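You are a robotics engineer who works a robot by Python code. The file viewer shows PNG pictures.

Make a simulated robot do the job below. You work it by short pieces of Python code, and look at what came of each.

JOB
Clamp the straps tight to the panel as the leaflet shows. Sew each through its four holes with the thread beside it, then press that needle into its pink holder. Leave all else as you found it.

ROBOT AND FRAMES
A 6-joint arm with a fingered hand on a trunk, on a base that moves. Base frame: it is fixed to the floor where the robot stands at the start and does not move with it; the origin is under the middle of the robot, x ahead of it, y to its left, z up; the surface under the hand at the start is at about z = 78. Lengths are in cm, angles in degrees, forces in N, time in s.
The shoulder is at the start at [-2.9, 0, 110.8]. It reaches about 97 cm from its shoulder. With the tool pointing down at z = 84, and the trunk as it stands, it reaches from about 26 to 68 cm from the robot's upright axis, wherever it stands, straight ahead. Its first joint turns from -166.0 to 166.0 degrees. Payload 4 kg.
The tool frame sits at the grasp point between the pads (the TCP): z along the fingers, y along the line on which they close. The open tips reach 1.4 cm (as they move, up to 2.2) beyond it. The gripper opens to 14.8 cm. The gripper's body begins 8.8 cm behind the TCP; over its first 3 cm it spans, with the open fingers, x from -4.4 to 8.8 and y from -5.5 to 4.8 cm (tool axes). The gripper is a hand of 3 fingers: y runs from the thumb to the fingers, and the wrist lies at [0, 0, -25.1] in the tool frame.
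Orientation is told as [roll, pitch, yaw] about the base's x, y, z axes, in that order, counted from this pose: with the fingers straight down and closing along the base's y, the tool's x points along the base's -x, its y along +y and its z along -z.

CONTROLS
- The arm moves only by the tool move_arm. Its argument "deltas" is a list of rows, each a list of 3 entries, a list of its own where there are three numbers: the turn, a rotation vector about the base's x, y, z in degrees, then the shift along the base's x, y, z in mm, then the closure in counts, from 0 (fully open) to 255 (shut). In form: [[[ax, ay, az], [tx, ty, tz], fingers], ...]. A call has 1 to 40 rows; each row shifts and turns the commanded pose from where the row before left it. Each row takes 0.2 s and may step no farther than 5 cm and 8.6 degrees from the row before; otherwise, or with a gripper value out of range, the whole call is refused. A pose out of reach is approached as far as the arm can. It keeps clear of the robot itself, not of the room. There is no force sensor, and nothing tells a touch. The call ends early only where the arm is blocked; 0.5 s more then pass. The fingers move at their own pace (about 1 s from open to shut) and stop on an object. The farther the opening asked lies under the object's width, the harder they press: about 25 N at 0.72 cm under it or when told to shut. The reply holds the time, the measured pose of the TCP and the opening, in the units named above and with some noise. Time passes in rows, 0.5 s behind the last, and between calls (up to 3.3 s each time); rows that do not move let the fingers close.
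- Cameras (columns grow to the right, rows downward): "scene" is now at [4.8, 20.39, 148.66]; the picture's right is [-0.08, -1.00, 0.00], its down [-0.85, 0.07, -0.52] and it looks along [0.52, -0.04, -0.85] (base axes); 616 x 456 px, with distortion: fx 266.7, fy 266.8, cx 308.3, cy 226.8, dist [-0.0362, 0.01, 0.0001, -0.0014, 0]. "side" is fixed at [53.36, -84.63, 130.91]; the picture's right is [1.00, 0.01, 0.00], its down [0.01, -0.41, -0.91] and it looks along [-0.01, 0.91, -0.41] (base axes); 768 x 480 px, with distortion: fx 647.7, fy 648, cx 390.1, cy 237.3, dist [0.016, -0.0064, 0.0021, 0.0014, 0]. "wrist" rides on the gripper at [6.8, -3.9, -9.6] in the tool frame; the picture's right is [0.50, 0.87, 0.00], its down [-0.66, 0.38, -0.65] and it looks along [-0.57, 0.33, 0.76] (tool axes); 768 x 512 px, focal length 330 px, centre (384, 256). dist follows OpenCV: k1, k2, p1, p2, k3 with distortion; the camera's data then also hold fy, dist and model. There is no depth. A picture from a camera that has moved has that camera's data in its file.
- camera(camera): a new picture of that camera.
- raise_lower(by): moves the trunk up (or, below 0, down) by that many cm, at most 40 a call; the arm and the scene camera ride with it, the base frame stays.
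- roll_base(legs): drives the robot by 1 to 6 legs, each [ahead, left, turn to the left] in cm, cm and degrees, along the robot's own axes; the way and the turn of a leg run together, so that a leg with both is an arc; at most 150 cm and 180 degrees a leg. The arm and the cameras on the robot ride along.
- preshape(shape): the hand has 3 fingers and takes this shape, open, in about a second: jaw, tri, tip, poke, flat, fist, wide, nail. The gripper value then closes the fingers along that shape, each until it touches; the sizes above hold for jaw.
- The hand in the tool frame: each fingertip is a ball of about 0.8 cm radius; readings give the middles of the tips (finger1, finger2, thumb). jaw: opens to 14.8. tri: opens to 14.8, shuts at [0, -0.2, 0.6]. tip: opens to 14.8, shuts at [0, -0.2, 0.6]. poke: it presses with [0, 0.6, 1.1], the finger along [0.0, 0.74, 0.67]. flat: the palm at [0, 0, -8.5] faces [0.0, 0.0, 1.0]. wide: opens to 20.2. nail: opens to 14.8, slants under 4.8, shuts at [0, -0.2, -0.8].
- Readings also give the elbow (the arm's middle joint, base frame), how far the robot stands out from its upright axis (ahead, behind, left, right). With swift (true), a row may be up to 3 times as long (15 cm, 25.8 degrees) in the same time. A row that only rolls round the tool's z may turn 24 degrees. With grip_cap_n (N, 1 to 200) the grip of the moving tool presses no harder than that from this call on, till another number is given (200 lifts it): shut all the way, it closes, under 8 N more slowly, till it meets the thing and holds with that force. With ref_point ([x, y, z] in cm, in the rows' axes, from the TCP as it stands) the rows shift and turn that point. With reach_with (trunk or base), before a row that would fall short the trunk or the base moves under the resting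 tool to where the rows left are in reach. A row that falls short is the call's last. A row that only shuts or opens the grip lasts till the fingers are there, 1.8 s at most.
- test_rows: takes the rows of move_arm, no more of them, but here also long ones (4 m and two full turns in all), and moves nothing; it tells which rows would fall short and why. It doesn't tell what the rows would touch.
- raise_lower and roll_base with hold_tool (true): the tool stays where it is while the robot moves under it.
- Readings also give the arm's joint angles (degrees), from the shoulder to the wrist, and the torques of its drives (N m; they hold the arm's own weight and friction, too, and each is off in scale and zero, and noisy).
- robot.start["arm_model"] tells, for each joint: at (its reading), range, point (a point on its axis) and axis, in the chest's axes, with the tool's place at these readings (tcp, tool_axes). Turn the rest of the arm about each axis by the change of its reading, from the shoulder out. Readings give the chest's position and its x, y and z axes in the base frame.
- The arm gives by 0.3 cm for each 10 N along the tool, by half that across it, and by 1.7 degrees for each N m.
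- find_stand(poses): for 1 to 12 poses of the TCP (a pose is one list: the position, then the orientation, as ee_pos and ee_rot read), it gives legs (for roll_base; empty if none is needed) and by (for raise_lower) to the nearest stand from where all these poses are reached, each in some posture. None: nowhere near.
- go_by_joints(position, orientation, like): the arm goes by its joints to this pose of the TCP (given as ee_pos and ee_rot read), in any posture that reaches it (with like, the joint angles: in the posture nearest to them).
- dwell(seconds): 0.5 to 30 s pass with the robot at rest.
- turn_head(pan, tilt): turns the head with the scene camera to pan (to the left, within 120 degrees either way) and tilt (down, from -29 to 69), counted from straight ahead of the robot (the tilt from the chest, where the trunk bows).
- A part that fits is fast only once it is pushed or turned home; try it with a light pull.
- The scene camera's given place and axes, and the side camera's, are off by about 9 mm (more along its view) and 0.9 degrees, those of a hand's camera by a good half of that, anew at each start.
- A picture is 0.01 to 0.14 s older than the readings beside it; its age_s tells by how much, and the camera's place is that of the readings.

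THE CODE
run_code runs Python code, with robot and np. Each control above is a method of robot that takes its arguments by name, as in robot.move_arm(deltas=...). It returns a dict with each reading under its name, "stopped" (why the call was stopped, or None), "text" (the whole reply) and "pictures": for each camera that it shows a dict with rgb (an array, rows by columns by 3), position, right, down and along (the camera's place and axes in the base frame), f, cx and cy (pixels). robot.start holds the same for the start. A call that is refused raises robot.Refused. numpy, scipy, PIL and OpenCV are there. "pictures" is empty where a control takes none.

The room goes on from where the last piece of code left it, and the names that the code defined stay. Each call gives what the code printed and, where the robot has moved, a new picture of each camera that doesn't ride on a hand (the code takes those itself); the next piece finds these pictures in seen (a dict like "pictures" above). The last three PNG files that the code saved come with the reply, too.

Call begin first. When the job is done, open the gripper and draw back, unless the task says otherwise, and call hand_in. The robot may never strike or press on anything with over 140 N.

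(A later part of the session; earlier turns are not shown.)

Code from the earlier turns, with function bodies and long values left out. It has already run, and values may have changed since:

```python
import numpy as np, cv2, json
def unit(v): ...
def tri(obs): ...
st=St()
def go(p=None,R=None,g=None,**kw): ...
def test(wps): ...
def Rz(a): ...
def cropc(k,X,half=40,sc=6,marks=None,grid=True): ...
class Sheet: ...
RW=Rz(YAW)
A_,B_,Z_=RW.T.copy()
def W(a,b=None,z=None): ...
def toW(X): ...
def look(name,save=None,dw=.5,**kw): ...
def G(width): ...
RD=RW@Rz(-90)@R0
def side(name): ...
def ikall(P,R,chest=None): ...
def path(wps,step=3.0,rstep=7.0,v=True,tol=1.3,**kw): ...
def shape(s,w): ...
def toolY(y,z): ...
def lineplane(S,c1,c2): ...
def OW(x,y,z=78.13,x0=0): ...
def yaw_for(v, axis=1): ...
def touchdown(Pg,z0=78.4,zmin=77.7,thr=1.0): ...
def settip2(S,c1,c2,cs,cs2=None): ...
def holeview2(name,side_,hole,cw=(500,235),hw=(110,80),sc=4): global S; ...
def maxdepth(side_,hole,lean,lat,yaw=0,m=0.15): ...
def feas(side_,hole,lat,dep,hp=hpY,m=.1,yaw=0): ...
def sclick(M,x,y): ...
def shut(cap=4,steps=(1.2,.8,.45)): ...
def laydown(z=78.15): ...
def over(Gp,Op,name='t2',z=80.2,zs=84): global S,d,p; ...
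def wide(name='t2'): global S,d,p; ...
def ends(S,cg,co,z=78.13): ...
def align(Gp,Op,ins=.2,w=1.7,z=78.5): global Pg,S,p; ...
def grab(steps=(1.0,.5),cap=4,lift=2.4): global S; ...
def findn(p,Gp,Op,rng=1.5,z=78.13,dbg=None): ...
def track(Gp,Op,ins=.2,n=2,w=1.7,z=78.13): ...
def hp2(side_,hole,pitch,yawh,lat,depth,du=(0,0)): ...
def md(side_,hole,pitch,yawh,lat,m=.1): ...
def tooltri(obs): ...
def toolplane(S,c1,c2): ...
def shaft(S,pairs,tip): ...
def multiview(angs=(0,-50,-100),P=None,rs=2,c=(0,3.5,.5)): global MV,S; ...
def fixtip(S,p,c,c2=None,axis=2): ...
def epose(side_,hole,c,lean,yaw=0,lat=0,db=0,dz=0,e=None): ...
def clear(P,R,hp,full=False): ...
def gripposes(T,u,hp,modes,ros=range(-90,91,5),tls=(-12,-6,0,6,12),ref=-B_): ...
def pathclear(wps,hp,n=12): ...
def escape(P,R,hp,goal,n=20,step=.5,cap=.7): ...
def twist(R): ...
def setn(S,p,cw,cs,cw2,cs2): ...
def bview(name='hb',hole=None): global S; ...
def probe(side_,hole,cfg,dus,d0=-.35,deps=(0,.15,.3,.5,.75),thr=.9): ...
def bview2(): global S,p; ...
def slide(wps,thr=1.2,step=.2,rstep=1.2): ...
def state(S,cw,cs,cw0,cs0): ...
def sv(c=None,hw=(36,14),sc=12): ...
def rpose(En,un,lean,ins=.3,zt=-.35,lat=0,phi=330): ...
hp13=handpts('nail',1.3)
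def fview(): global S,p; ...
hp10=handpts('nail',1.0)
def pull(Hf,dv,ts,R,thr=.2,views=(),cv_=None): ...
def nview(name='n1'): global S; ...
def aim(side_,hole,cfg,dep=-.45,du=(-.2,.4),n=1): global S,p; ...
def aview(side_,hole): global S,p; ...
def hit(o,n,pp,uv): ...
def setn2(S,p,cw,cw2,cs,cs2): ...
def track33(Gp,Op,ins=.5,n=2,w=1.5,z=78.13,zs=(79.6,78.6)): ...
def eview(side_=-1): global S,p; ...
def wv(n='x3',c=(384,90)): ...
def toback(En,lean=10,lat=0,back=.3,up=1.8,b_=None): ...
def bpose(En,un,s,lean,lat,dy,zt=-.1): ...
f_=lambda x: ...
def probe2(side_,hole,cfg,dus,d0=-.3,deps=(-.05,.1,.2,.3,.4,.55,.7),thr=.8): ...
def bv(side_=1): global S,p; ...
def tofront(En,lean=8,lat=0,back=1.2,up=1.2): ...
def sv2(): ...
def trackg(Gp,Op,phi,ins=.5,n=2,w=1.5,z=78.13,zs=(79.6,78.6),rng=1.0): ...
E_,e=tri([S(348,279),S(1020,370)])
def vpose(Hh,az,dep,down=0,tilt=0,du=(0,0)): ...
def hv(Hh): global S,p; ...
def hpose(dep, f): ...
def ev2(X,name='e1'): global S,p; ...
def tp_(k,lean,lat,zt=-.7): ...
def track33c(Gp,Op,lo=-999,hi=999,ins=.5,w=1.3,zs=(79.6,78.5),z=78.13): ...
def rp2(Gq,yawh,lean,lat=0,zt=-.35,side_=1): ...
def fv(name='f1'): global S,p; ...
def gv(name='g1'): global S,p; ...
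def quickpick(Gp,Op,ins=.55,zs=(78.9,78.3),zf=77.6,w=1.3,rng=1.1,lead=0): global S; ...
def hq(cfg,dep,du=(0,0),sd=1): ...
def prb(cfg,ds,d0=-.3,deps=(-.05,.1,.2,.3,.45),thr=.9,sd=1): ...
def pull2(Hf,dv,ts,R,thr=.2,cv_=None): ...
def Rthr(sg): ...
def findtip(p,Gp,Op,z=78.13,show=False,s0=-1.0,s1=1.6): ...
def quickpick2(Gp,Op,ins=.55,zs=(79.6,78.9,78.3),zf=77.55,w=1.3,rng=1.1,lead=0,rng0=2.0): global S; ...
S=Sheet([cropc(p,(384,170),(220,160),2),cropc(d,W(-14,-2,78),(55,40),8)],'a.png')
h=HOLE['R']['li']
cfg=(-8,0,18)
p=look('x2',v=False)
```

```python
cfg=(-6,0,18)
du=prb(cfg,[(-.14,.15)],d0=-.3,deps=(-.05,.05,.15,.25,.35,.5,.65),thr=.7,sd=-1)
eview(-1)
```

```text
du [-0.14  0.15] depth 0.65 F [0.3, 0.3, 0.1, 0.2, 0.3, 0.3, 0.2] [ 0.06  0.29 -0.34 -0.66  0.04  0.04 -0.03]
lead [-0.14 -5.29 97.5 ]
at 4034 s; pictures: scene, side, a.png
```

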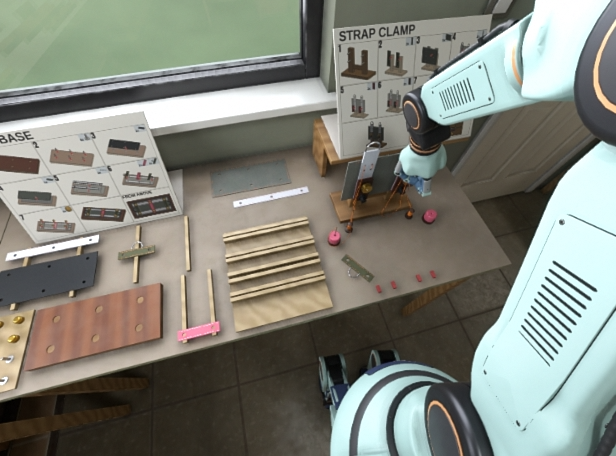

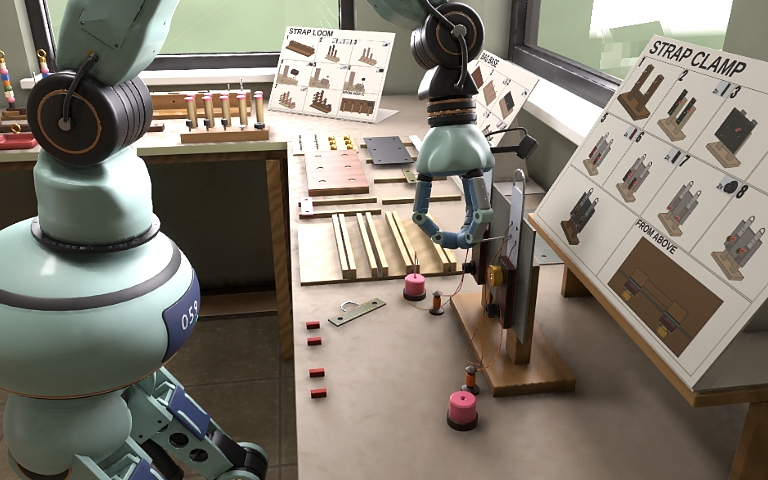

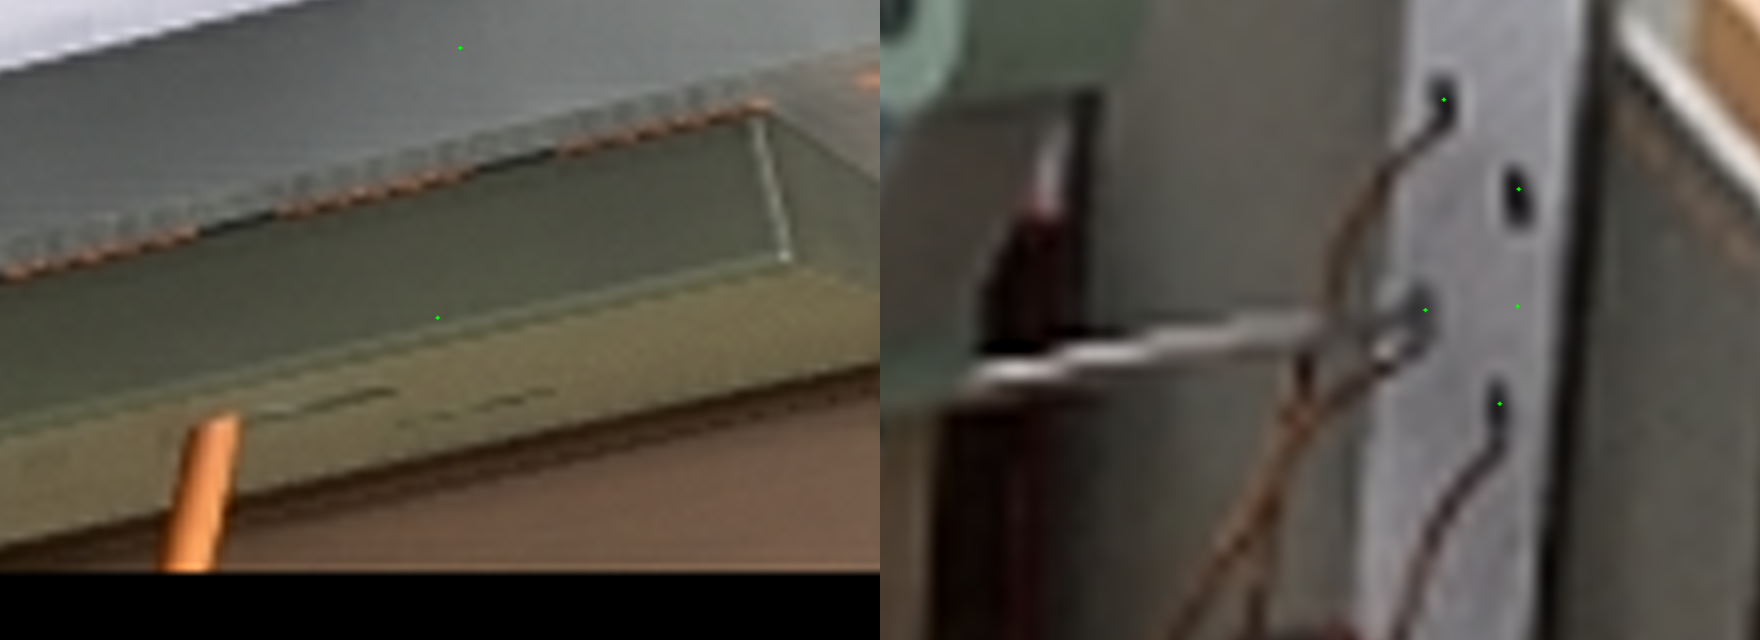

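```python
du=(-.14,.12)
ok=slide([hq((-4,0,18),.8,du,sd=-1),hq((-3,0,18),1.0,du,sd=-1),hq((-2,0,18),1.4,du,sd=-1),hq((-1,0,16),1.9,du,sd=-1)],thr=1.3,step=.08)
ev2(W(.6,*h))
```

```text
F6 [0.2, 0.2, 0.3, 0.2, 0.1, 0.4, 0.4, -0.3, 0.5, 0.4, 0.2]
nloc 0 off [-0.11  0.28 -0.14]
at 4043 s; pictures: scene, side, a.png
```

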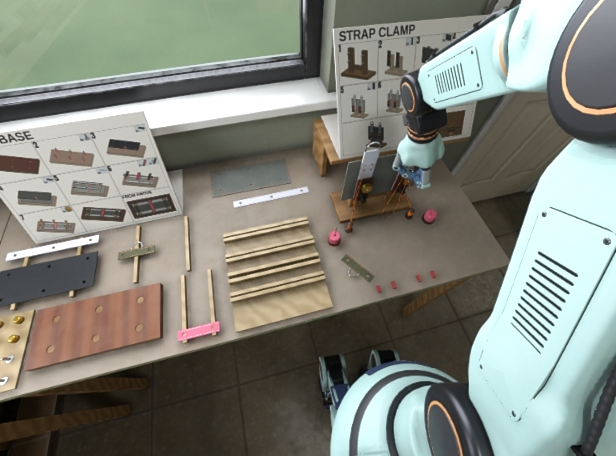

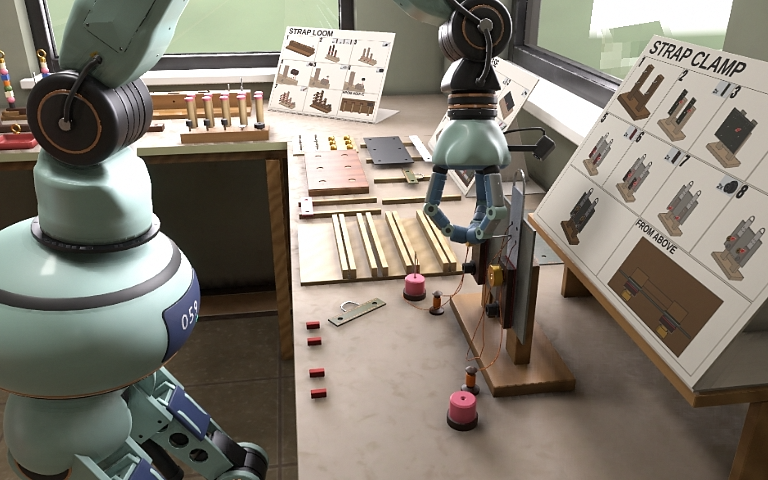

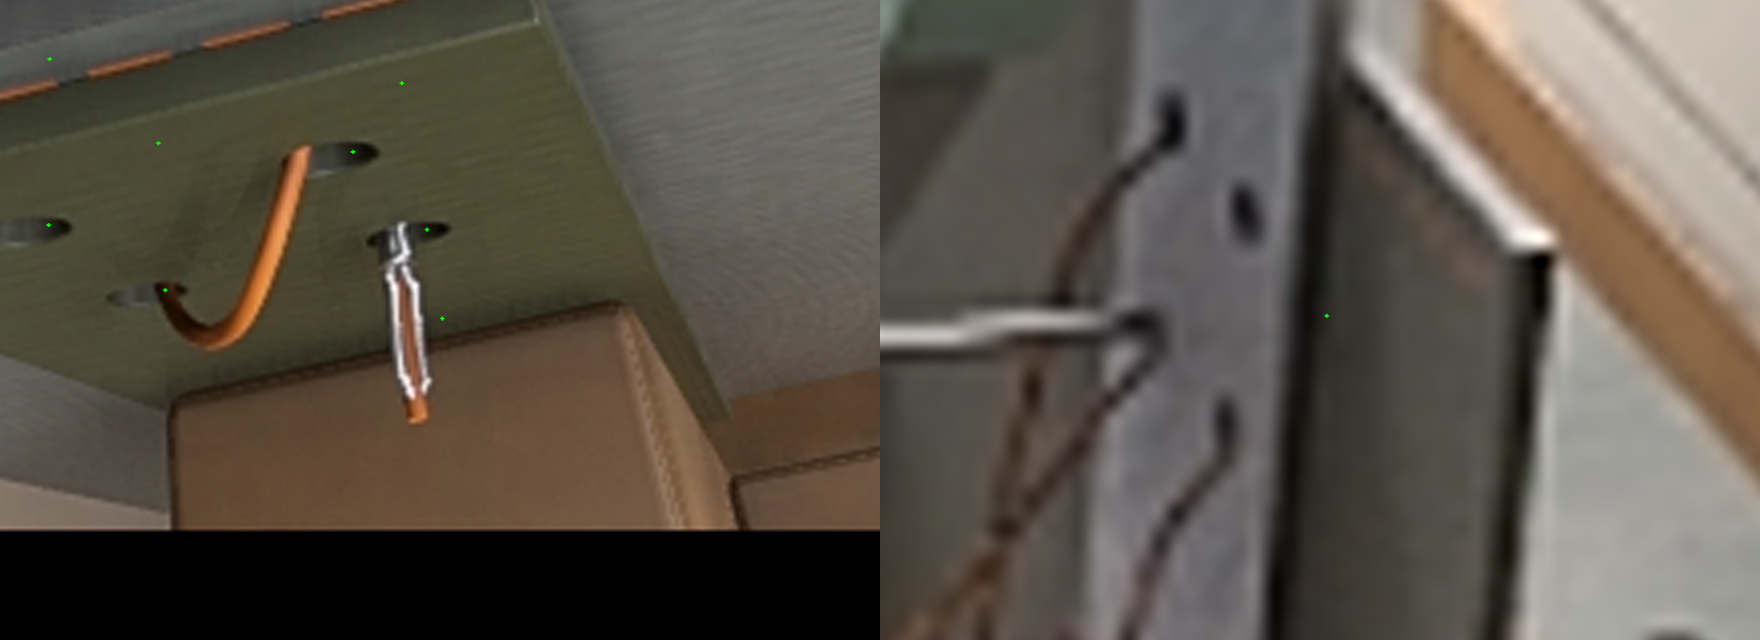

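```python
pin=st.ng+unit(st.nt-st.ng)*.6;q_=toW(st.p+st.R@pin);print(q_,q_[1]-h[0],q_[2]-h[1])
db,dz=-.40,.15
wp=[epose(-1,h,c,ln,-114,lat,db,dz,pin) for c,ln,lat in [(4.3,2,12),(3.5,9,5),(3,13,0),(2.55,16,0)]]
print(pathclear(wp,hp10),test(wp))
ok=slide(wp,thr=2.8)
ev2(W(2.6,*h))
```

```text
[-5.41 -5.45 97.47] -0.36597547952156173 0.045767578927168984
[np.float64(0.6), np.float64(0.82), np.float64(0.97), np.float64(0.73)] every row is in reach
fingertips at the last pose, as now bent (base frame): [[64.7, -10.9, 98.2], [63.6, -10.7, 97.8], [64.4, -9.9, 98.2]]
F6 [-0.5, -0.4, -0.4, -0.2, -0.7, -0.7, -0.5, -1.2, -1.1, -1.1, -1.5, -1.3, -2.0, -1.4, -1.1, -2.0, -1.8]
nloc 0 off [-0.15  0.19 -0.1 ]
at 4056 s; pictures: scene, side, a.png
```

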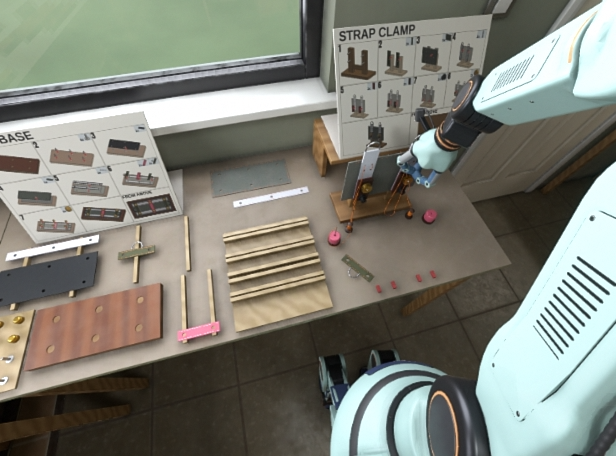

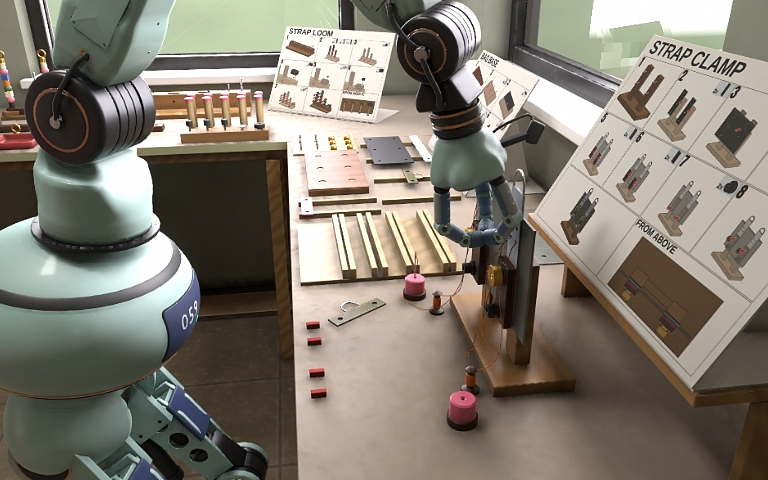

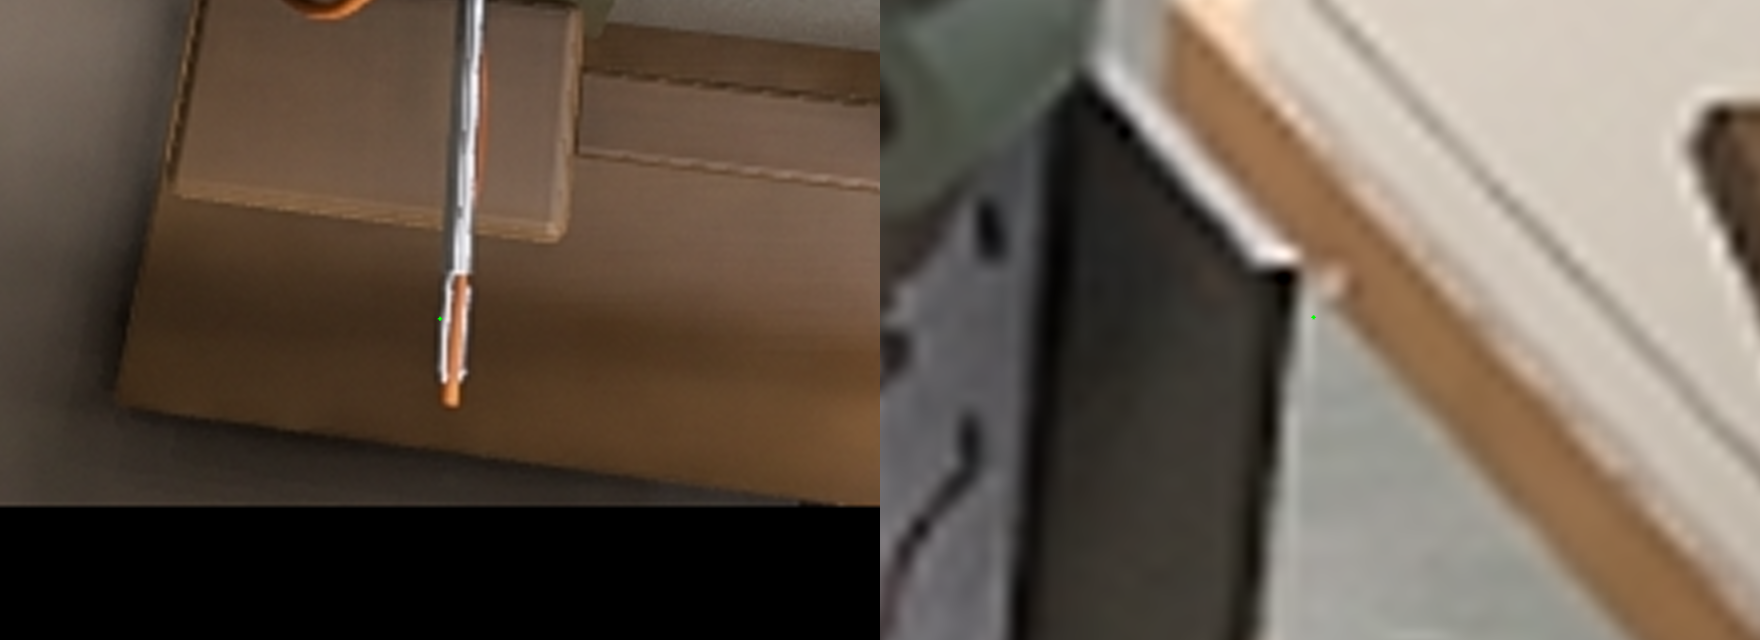

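```python
E_=tri(S(452,400),S(1350,282));print(toW(E_[0] if isinstance(E_,tuple) else E_))
wp=[epose(-1,h,c,ln,-114,lat,db,dz+.1,pin) for c,ln,lat in [(2.35,17.5,0),(2.17,18.5,0)]]
print(pathclear(wp,hp10))
ok=slide(wp,thr=2.5,step=.1)
ev2(W(3.45,*h))
```

```text
Traceback (most recent call last):
  File "code535", line 1, in <module>
    E_=tri(S(452,400),S(1350,282));print(toW(E_[0] if isinstance(E_,tuple) else E_))
TypeError: tri() takes 1 positional argument but 2 were given
at 4056 s; pictures: none, as the robot has not moved
```

```python
E_=tri([S(452,400),S(1350,282)]);print(E_)
wp=[epose(-1,h,c,ln,-114,lat,db,dz+.1,pin) for c,ln,lat in [(2.35,17.5,0),(2.17,18.5,0)]]
print(pathclear(wp,hp10))
ok=slide(wp,thr=2.5,step=.1)
ev2(W(3.45,*h))
```

```text
(array([71.37, -8.88, 97.62]), [array([-0.8,  2. ]), array([ 0.4, -0. ])])
[np.float64(0.63), np.float64(0.48)]
F6 [0.3, 0.1, 0.2]
nloc 0 off [-0.14  0.25 -0.08]
at 4060 s; pictures: scene, side, a.png
```

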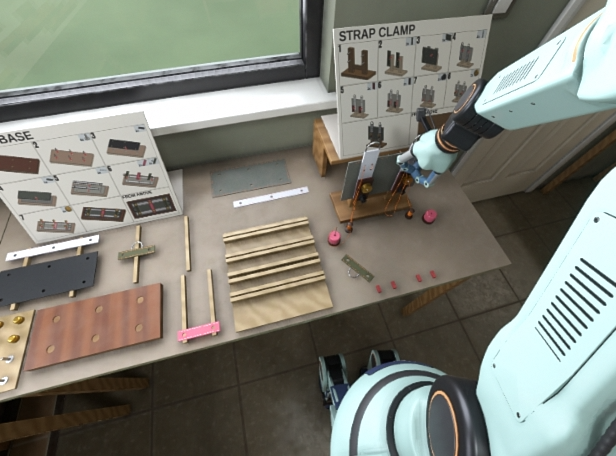

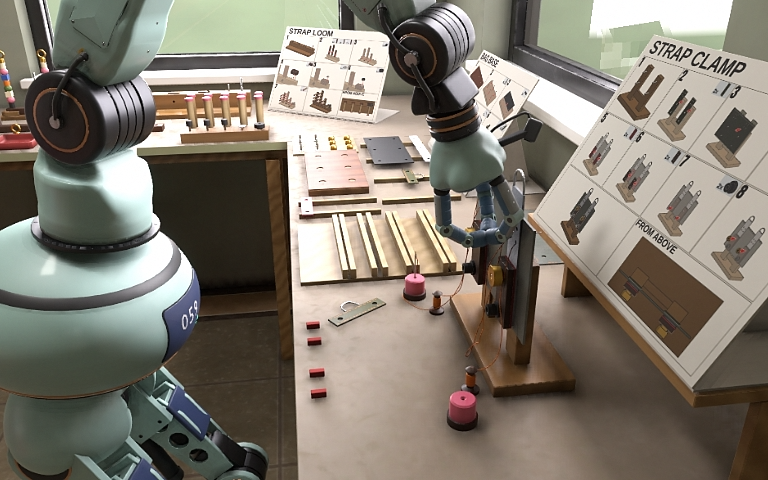

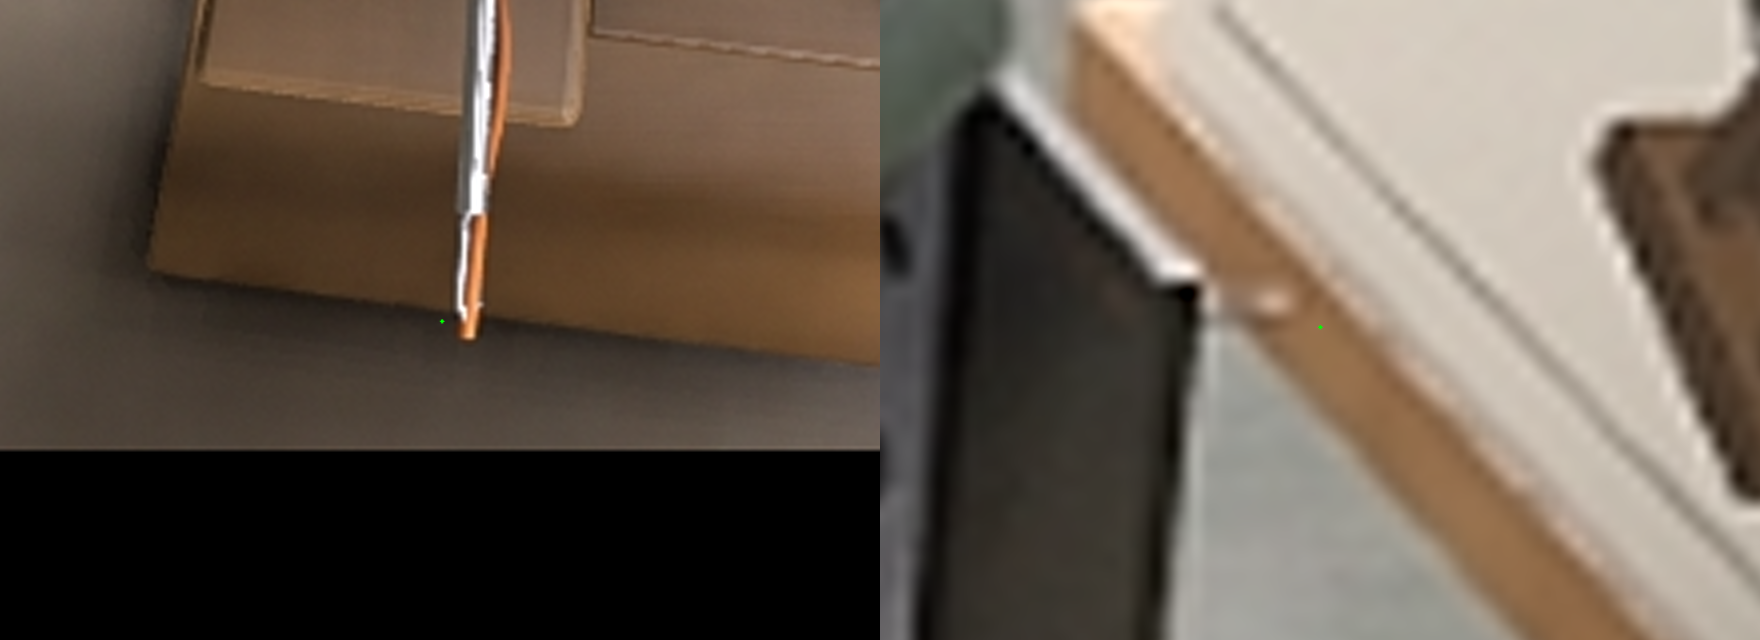

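```python
E_=tri([S(468,333),S(1298,302)]);print(toW(E_[0]),E_[1])
Hc=W(-.36,h[0]-.05,h[1])
for dip,dep in [(3,4.3),(10,4.5),(18,5.5)]:
    un=-(A_*np.cos(np.radians(dip))-Z_*np.sin(np.radians(dip)));En=Hc-un*(dep-.46)
    print(dip,dep,toW(En))
    for lean,lat,dy in [(-3,-30,0),(-3,30,0),(5,-30,0),(5,30,0),(10,0,0),(10,20,0),(3,0,0),(3,20,0),(-3,20,0)]:
        P_,R_=bpose(En,un,.95,lean,lat,dy,zt=-.45);c_=clear(P_,R_,hp10,True)
        print('  ',lean,lat,dy,c_[0],c_[3],[np.round(q) for q in ikall(P_,R_)][:1])
```

```text
[ 3.41 -4.85 97.54] [array([-0.9,  2.4]), array([ 0.5, -0.1])]
3 4.3 [ 3.47 -5.13 97.22]
   -3 -30 0 -0.66 2.07 [array([  20.,   41.,    0.,   70.,   31.,   76., -101.])]
   -3 30 0 -0.66 2.07 [array([ -3.,  30.,   0.,  92., -40.,  50., -41.])]
   5 -30 0 -0.15 1.3 [array([ 19.,  47.,   0.,  60.,  26.,  86., -97.])]
   5 30 0 -0.15 1.3 [array([ -4.,  34.,   0.,  83., -36.,  61., -45.])]
   10 0 0 0.2 1.01 [array([  8.,  39.,   0.,  68.,  -2.,  73., -77.])]
   10 20 0 0.18 0.94 [array([  0.,  37.,   0.,  75., -23.,  68., -58.])]
   3 0 0 -0.9 1.69 [array([  9.,  34.,   0.,  77.,   0.,  63., -78.])]
   3 20 0 -0.28 1.6 [array([  0.,  32.,   0.,  83., -24.,  58., -56.])]
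   -3 20 0 -0.66 2.21 [array([  1.,  29.,   0.,  90., -26.,  49., -55.])]
10 4.5 [ 3.62 -5.13 96.72]
   -3 -30 0 -0.67 1.74 [array([  20.,   42.,    0.,   70.,   31.,   76., -101.])]
   -3 30 0 -0.5 1.74 [array([ -3.,  30.,   0.,  92., -40.,  50., -41.])]
   5 -30 0 0.0 0.97 [array([ 19.,  47.,   0.,  60.,  26.,  86., -97.])]
   5 30 0 0.0 0.97 [array([ -4.,  35.,   0.,  83., -36.,  61., -45.])]
   10 0 0 0.34 0.69 [array([  8.,  40.,   0.,  68.,  -2.,  73., -77.])]
   10 20 0 0.34 0.62 [array([ -0.,  38.,   0.,  75., -23.,  68., -58.])]
   3 0 0 -0.81 1.37 [array([  9.,  35.,   0.,  77.,   0.,  63., -78.])]
   3 20 0 -0.13 1.27 [array([  0.,  33.,   0.,  83., -24.,  57., -56.])]
   -3 20 0 -0.5 1.88 [array([  1.,  29.,   0.,  90., -26.,  48., -55.])]
18 5.5 [ 4.43 -5.13 95.86]
   -3 -30 0 -0.32 0.65 [array([  20.,   44.,    0.,   68.,   31.,   76., -101.])]
   -3 30 0 0.35 0.65 [array([ -3.,  32.,   0.,  90., -40.,  50., -41.])]
   5 -30 0 0.29 -0.12 [array([ 18.,  49.,   0.,  57.,  26.,  86., -96.])]
   5 30 0 0.85 -0.12 [array([ -4.,  37.,   0.,  81., -36.,  62., -45.])]
   10 0 0 -0.05 -0.4 [array([  7.,  42.,   0.,  66.,  -2.,  74., -76.])]
   10 20 0 1.16 -0.48 [array([ -0.,  39.,   0.,  73., -23.,  68., -58.])]
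   3 0 0 0.03 0.28 [array([  8.,  37.,   0.,  75.,   0.,  63., -78.])]
   3 20 0 0.66 0.18 [array([  0.,  35.,   0.,  81., -24.,  58., -56.])]
   -3 20 0 -0.26 0.79 [array([  1.,  31.,   0.,  88., -26.,  49., -54.])]
at 4060 s; pictures: none, as the robot has not moved
```

```python
ok=slide([epose(-1,h,2.08,19,-114,0,db,dz+.14,pin)],thr=2.5,step=.1)
go(g=G(.5),v=False);go(g=G(1.15),v=False);pa=look('e0',v=False,dw=0);da=side('s0')
go(st.p-A_*1.0,step=.4,v=False);st.g=G(1.3)
path([(st.p-A_*1.5+Z_*1.0,st.R),(W(-7.5,-5.4,104),Rz(-120)@RD),(W(-4,-5.4,109.5),Rz(-120)@RD)],step=3,rstep=8,v=False,tol=2)
p=look('e1',v=False,dw=0);d=side('s')
S=Sheet([cropc(pa,W(3,*h),(110,80),4),cropc(da,W(1,*h),(36.67,26.67),12),cropc(p,W(1,*h),(73.34,53.34),6),cropc(d,W(1,*h),(36.67,26.67),12)],'a.png',2)
```

```text
F6 [-0.3]
at 4067 s; pictures: scene, side, a.png
```

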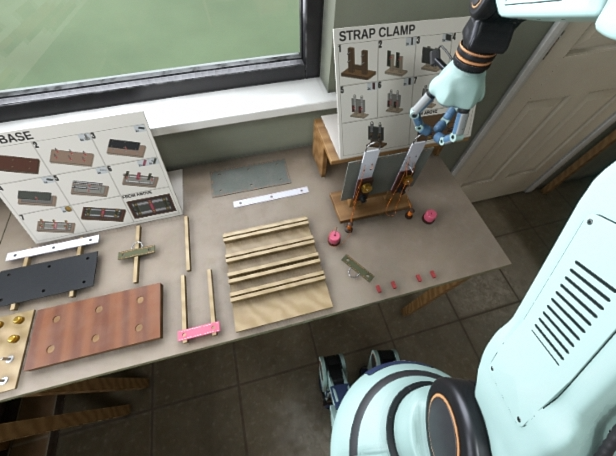

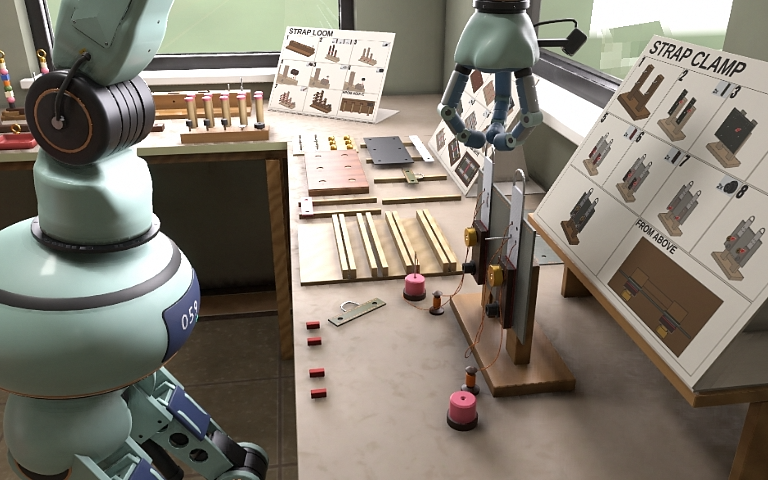

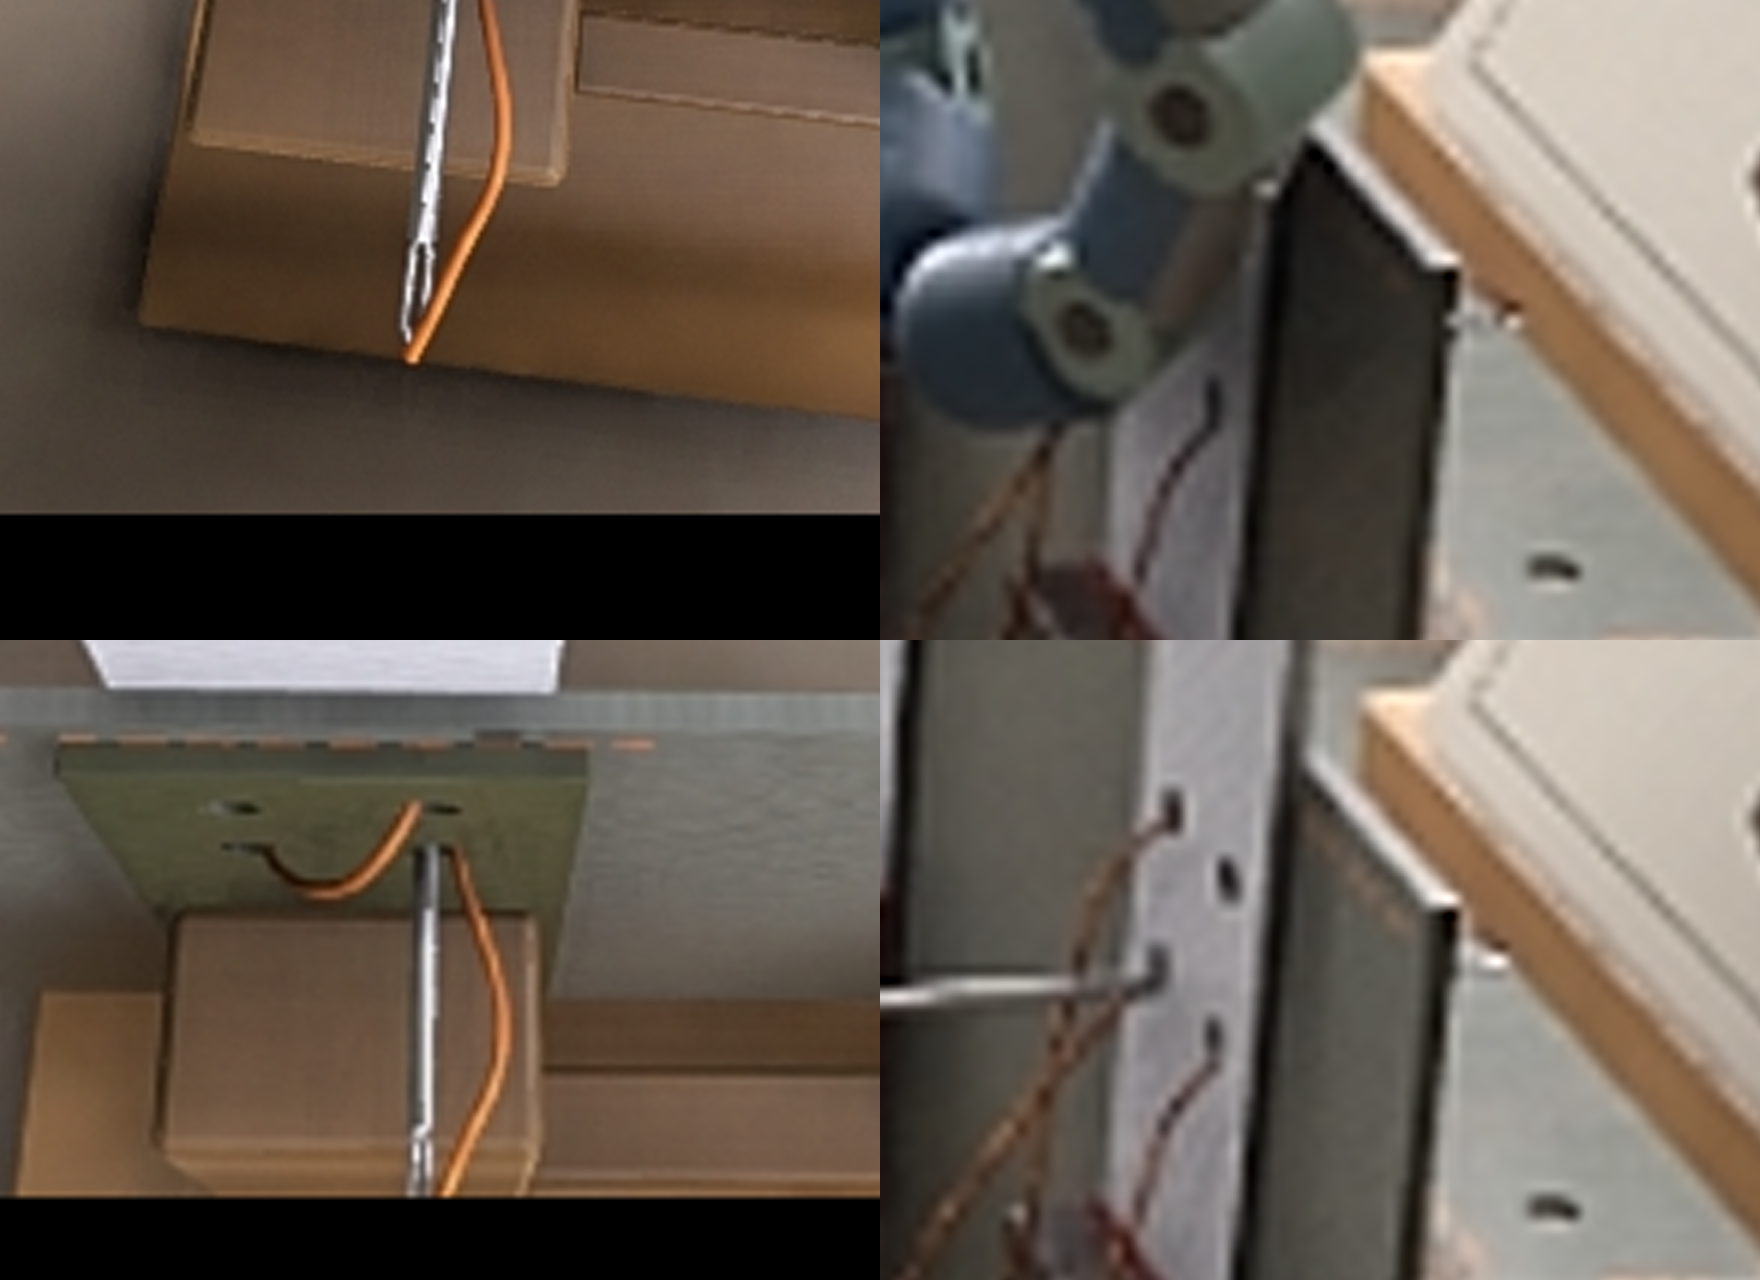

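```python
E_=tri([S(411,352),S(1522,320)]);En=E_[0];print(toW(En),E_[1])
o1,n1=lineplane(S,(432,855),(420,1190));o2,n2=lineplane(S,(885,1000),(1500,962));dd=unit(np.cross(n1,n2));dd*=-np.sign(dd@A_)
E2=hit(o1,n1,*S(1514,961));print(toW(E2),dd@RW,p['nloc'])
En=E2;un=dd;b_=toW(En)[1]
Pq,Rq=bpose(En,un,.95,10,20,0,zt=-.45)
wp=[(W(-1,b_,110),Rz(-60)@RD),(W(3,b_,110),Rz(0)@RD),(W(6,b_,109),Rz(60)@RD),(Pq+A_*.8-Rq[:,2]*6,Rq),(Pq+A_*.3-Rq[:,2]*1.8,Rq)]
pc=pathclear(wp,hp13);print(pc)
if min(pc)>0:
    path(wp,step=3,rstep=8,v=False,tol=2);gv()
```

```text
[ 3.18 -5.26 97.31] [array([-1. ,  2.5]), array([ 0.6, -0.1])]
[ 3.02 -5.27 97.3 ] [-1.    0.03 -0.02] 0
[np.float64(2.93), np.float64(3.18), np.float64(3.44), np.float64(2.06), np.float64(0.28)]
6 [-0.21  0.25 -0.13] [[1.25, 0.66, -0.77], [-1.3, 0.74, -0.82], [-0.01, -1.43, -0.78]]
at 4078 s; pictures: scene, side, a.png
```

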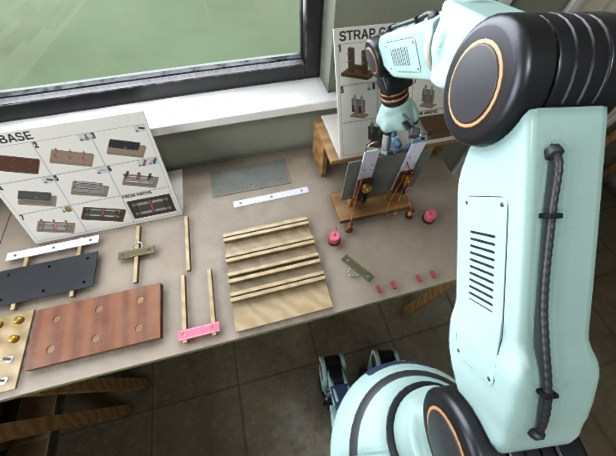

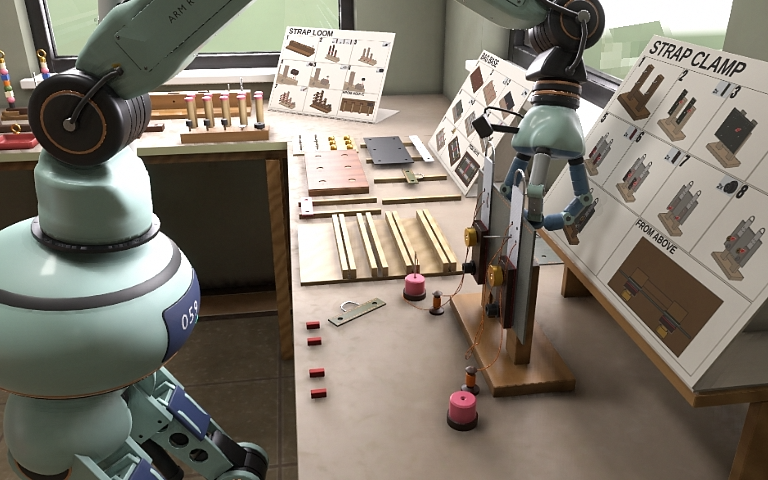

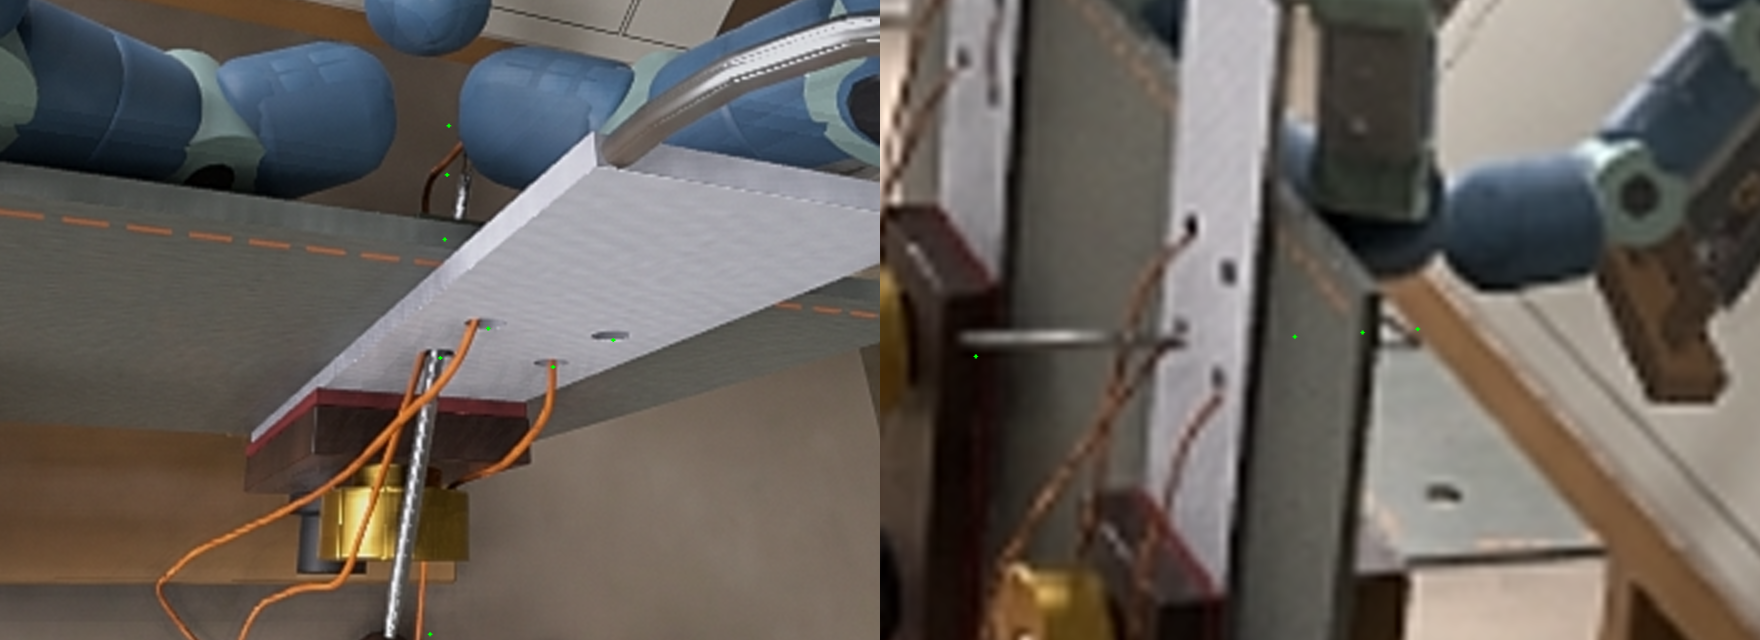

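```python
o1,n1=lineplane(S,(390,630),(463,190));o2,n2=lineplane(S,(965,338),(1410,338));dd=unit(np.cross(n1,n2));dd*=-np.sign(dd@A_)
E2=hit(o1,n1,*S(1421,338));print(toW(E2),dd@RW,toW(hit(o1,n1,*S(958,338))));En=E2;un=dd
off=p['TP']-p['cp']
for s_ in (.65,.8):
  for lean in (10,13,16):
    for dy in (0,-6):
        P_,R_=bpose(En,un,s_,lean,20,dy,zt=-.45);c_=clear(P_,R_,hp10,True);print(s_,lean,dy,c_[0],c_[1],c_[3])
```

```text
[ 2.92 -5.69 97.33] [-0.99  0.17 -0.01] [-4.25 -4.47 97.24]
0.65 10 0 -0.07 [ 4.73  2.73 -4.02  0.92] 1.19
0.65 10 -6 -0.24 [ 0.   -4.09 -2.22  0.8 ] 1.32
0.65 13 0 0.14 [ 4.73  2.73 -4.02  0.92] 0.92
0.65 13 -6 -0.12 [ 0.   -4.09 -2.22  0.8 ] 1.06
0.65 16 0 0.34 [ 0.   -4.09 -2.22  0.8 ] 0.68
0.65 16 -6 0.0 [ 0.   -4.09 -2.22  0.8 ] 0.81
0.8 10 0 -0.22 [ 4.73  2.73 -4.02  0.92] 1.31
0.8 10 -6 -0.39 [ 0.   -4.09 -2.22  0.8 ] 1.45
0.8 13 0 -0.01 [ 4.73  2.73 -4.02  0.92] 1.05
0.8 13 -6 -0.27 [ 0.   -4.09 -2.22  0.8 ] 1.19
0.8 16 0 0.19 [ 0.   -4.09 -2.22  0.8 ] 0.8
0.8 16 -6 -0.14 [ 0.   -4.09 -2.22  0.8 ] 0.94
at 4078 s; pictures: none, as the robot has not moved
```

```python
Pq,Rq=bpose(En,un,.7,15,20,-1,zt=-.45)
go(Pq-off+A_*.15-Rq[:,2]*1.8,Rq,G(1.15),step=.5,rstep=2.5,v=False)
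go(Pq-off-Rq[:,2]*1.0,Rq,step=.4,v=False)
p=look('g1',v=False,dw=0);d=side('s');mk=[En,En+un*.7,En+un*2,En+un*7.15]
S=Sheet([cropc(p,(384,170),(146.67,106.67),3,marks=mk),cropc(d,W(1,*h),(44,32),10,marks=mk)],'a.png');print(p['nloc'],(p['TP']-p['cp'])@RW,st.last['fingertips'],p['TR'].T@(En+un*.7-p['TP']))
```

```text
1 [-0.17  0.18 -0.  ] [[1.18, 0.76, -0.89], [-1.21, 0.69, -0.77], [0.0, -1.32, -0.8]] [ 0.46 -0.13  0.65]
at 4084 s; pictures: scene, side, a.png
```

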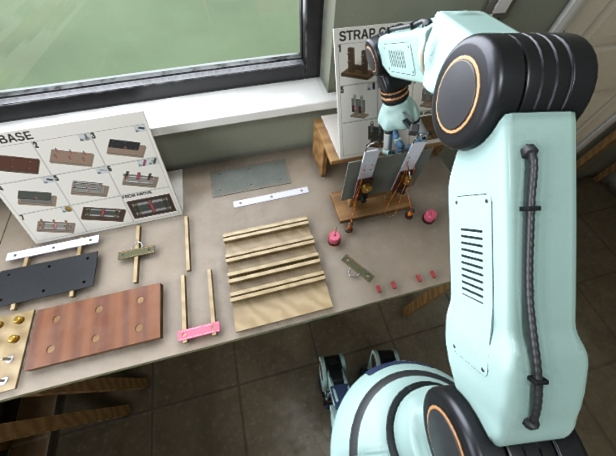

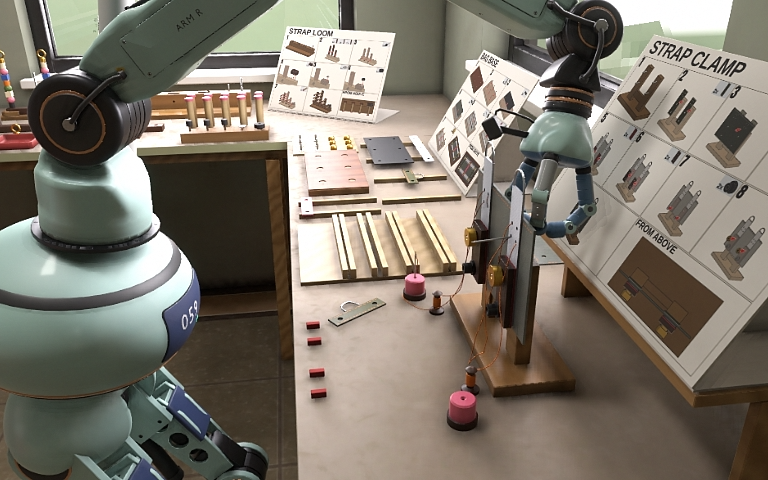

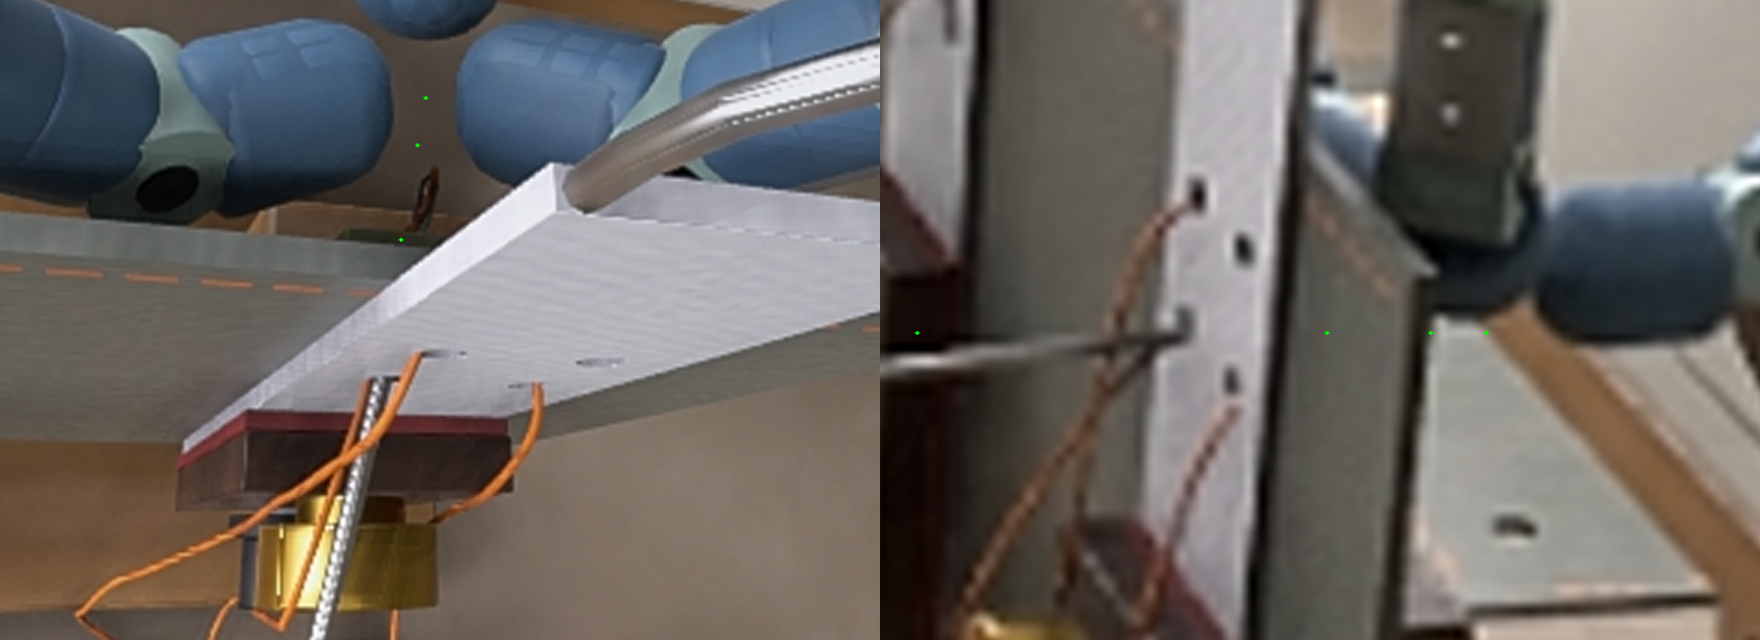

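```python
b_=-5.2
wp=[(st.p+A_*1.0-st.R[:,2]*3,st.R),(W(6,b_,108),Rz(60)@RD),(W(4,b_,110),Rz(40)@RD),(W(1,b_,110),Rz(0)@RD),(W(-3,b_,110),Rz(-60)@RD),(W(-8,b_,108),Rz(-120)@RD),(W(-10,b_,101),Rz(-120)@RD)]
pc=pathclear(wp,hp13);print(pc)
st.g=G(1.3);path(wp,step=3.5,rstep=8.5,v=False,tol=2)
p=look('g1',v=False,dw=0);d=side('s')
S=Sheet([cropc(p,(384,160),(220,160),2),cropc(d,W(-4,-5,92),(88,64),5)],'a.png')
```

```text
[np.float64(0.58), np.float64(0.58), np.float64(4.0), np.float64(3.2), np.float64(3.19), np.float64(2.96), np.float64(2.99)]
at 4095 s; pictures: scene, side, a.png
```

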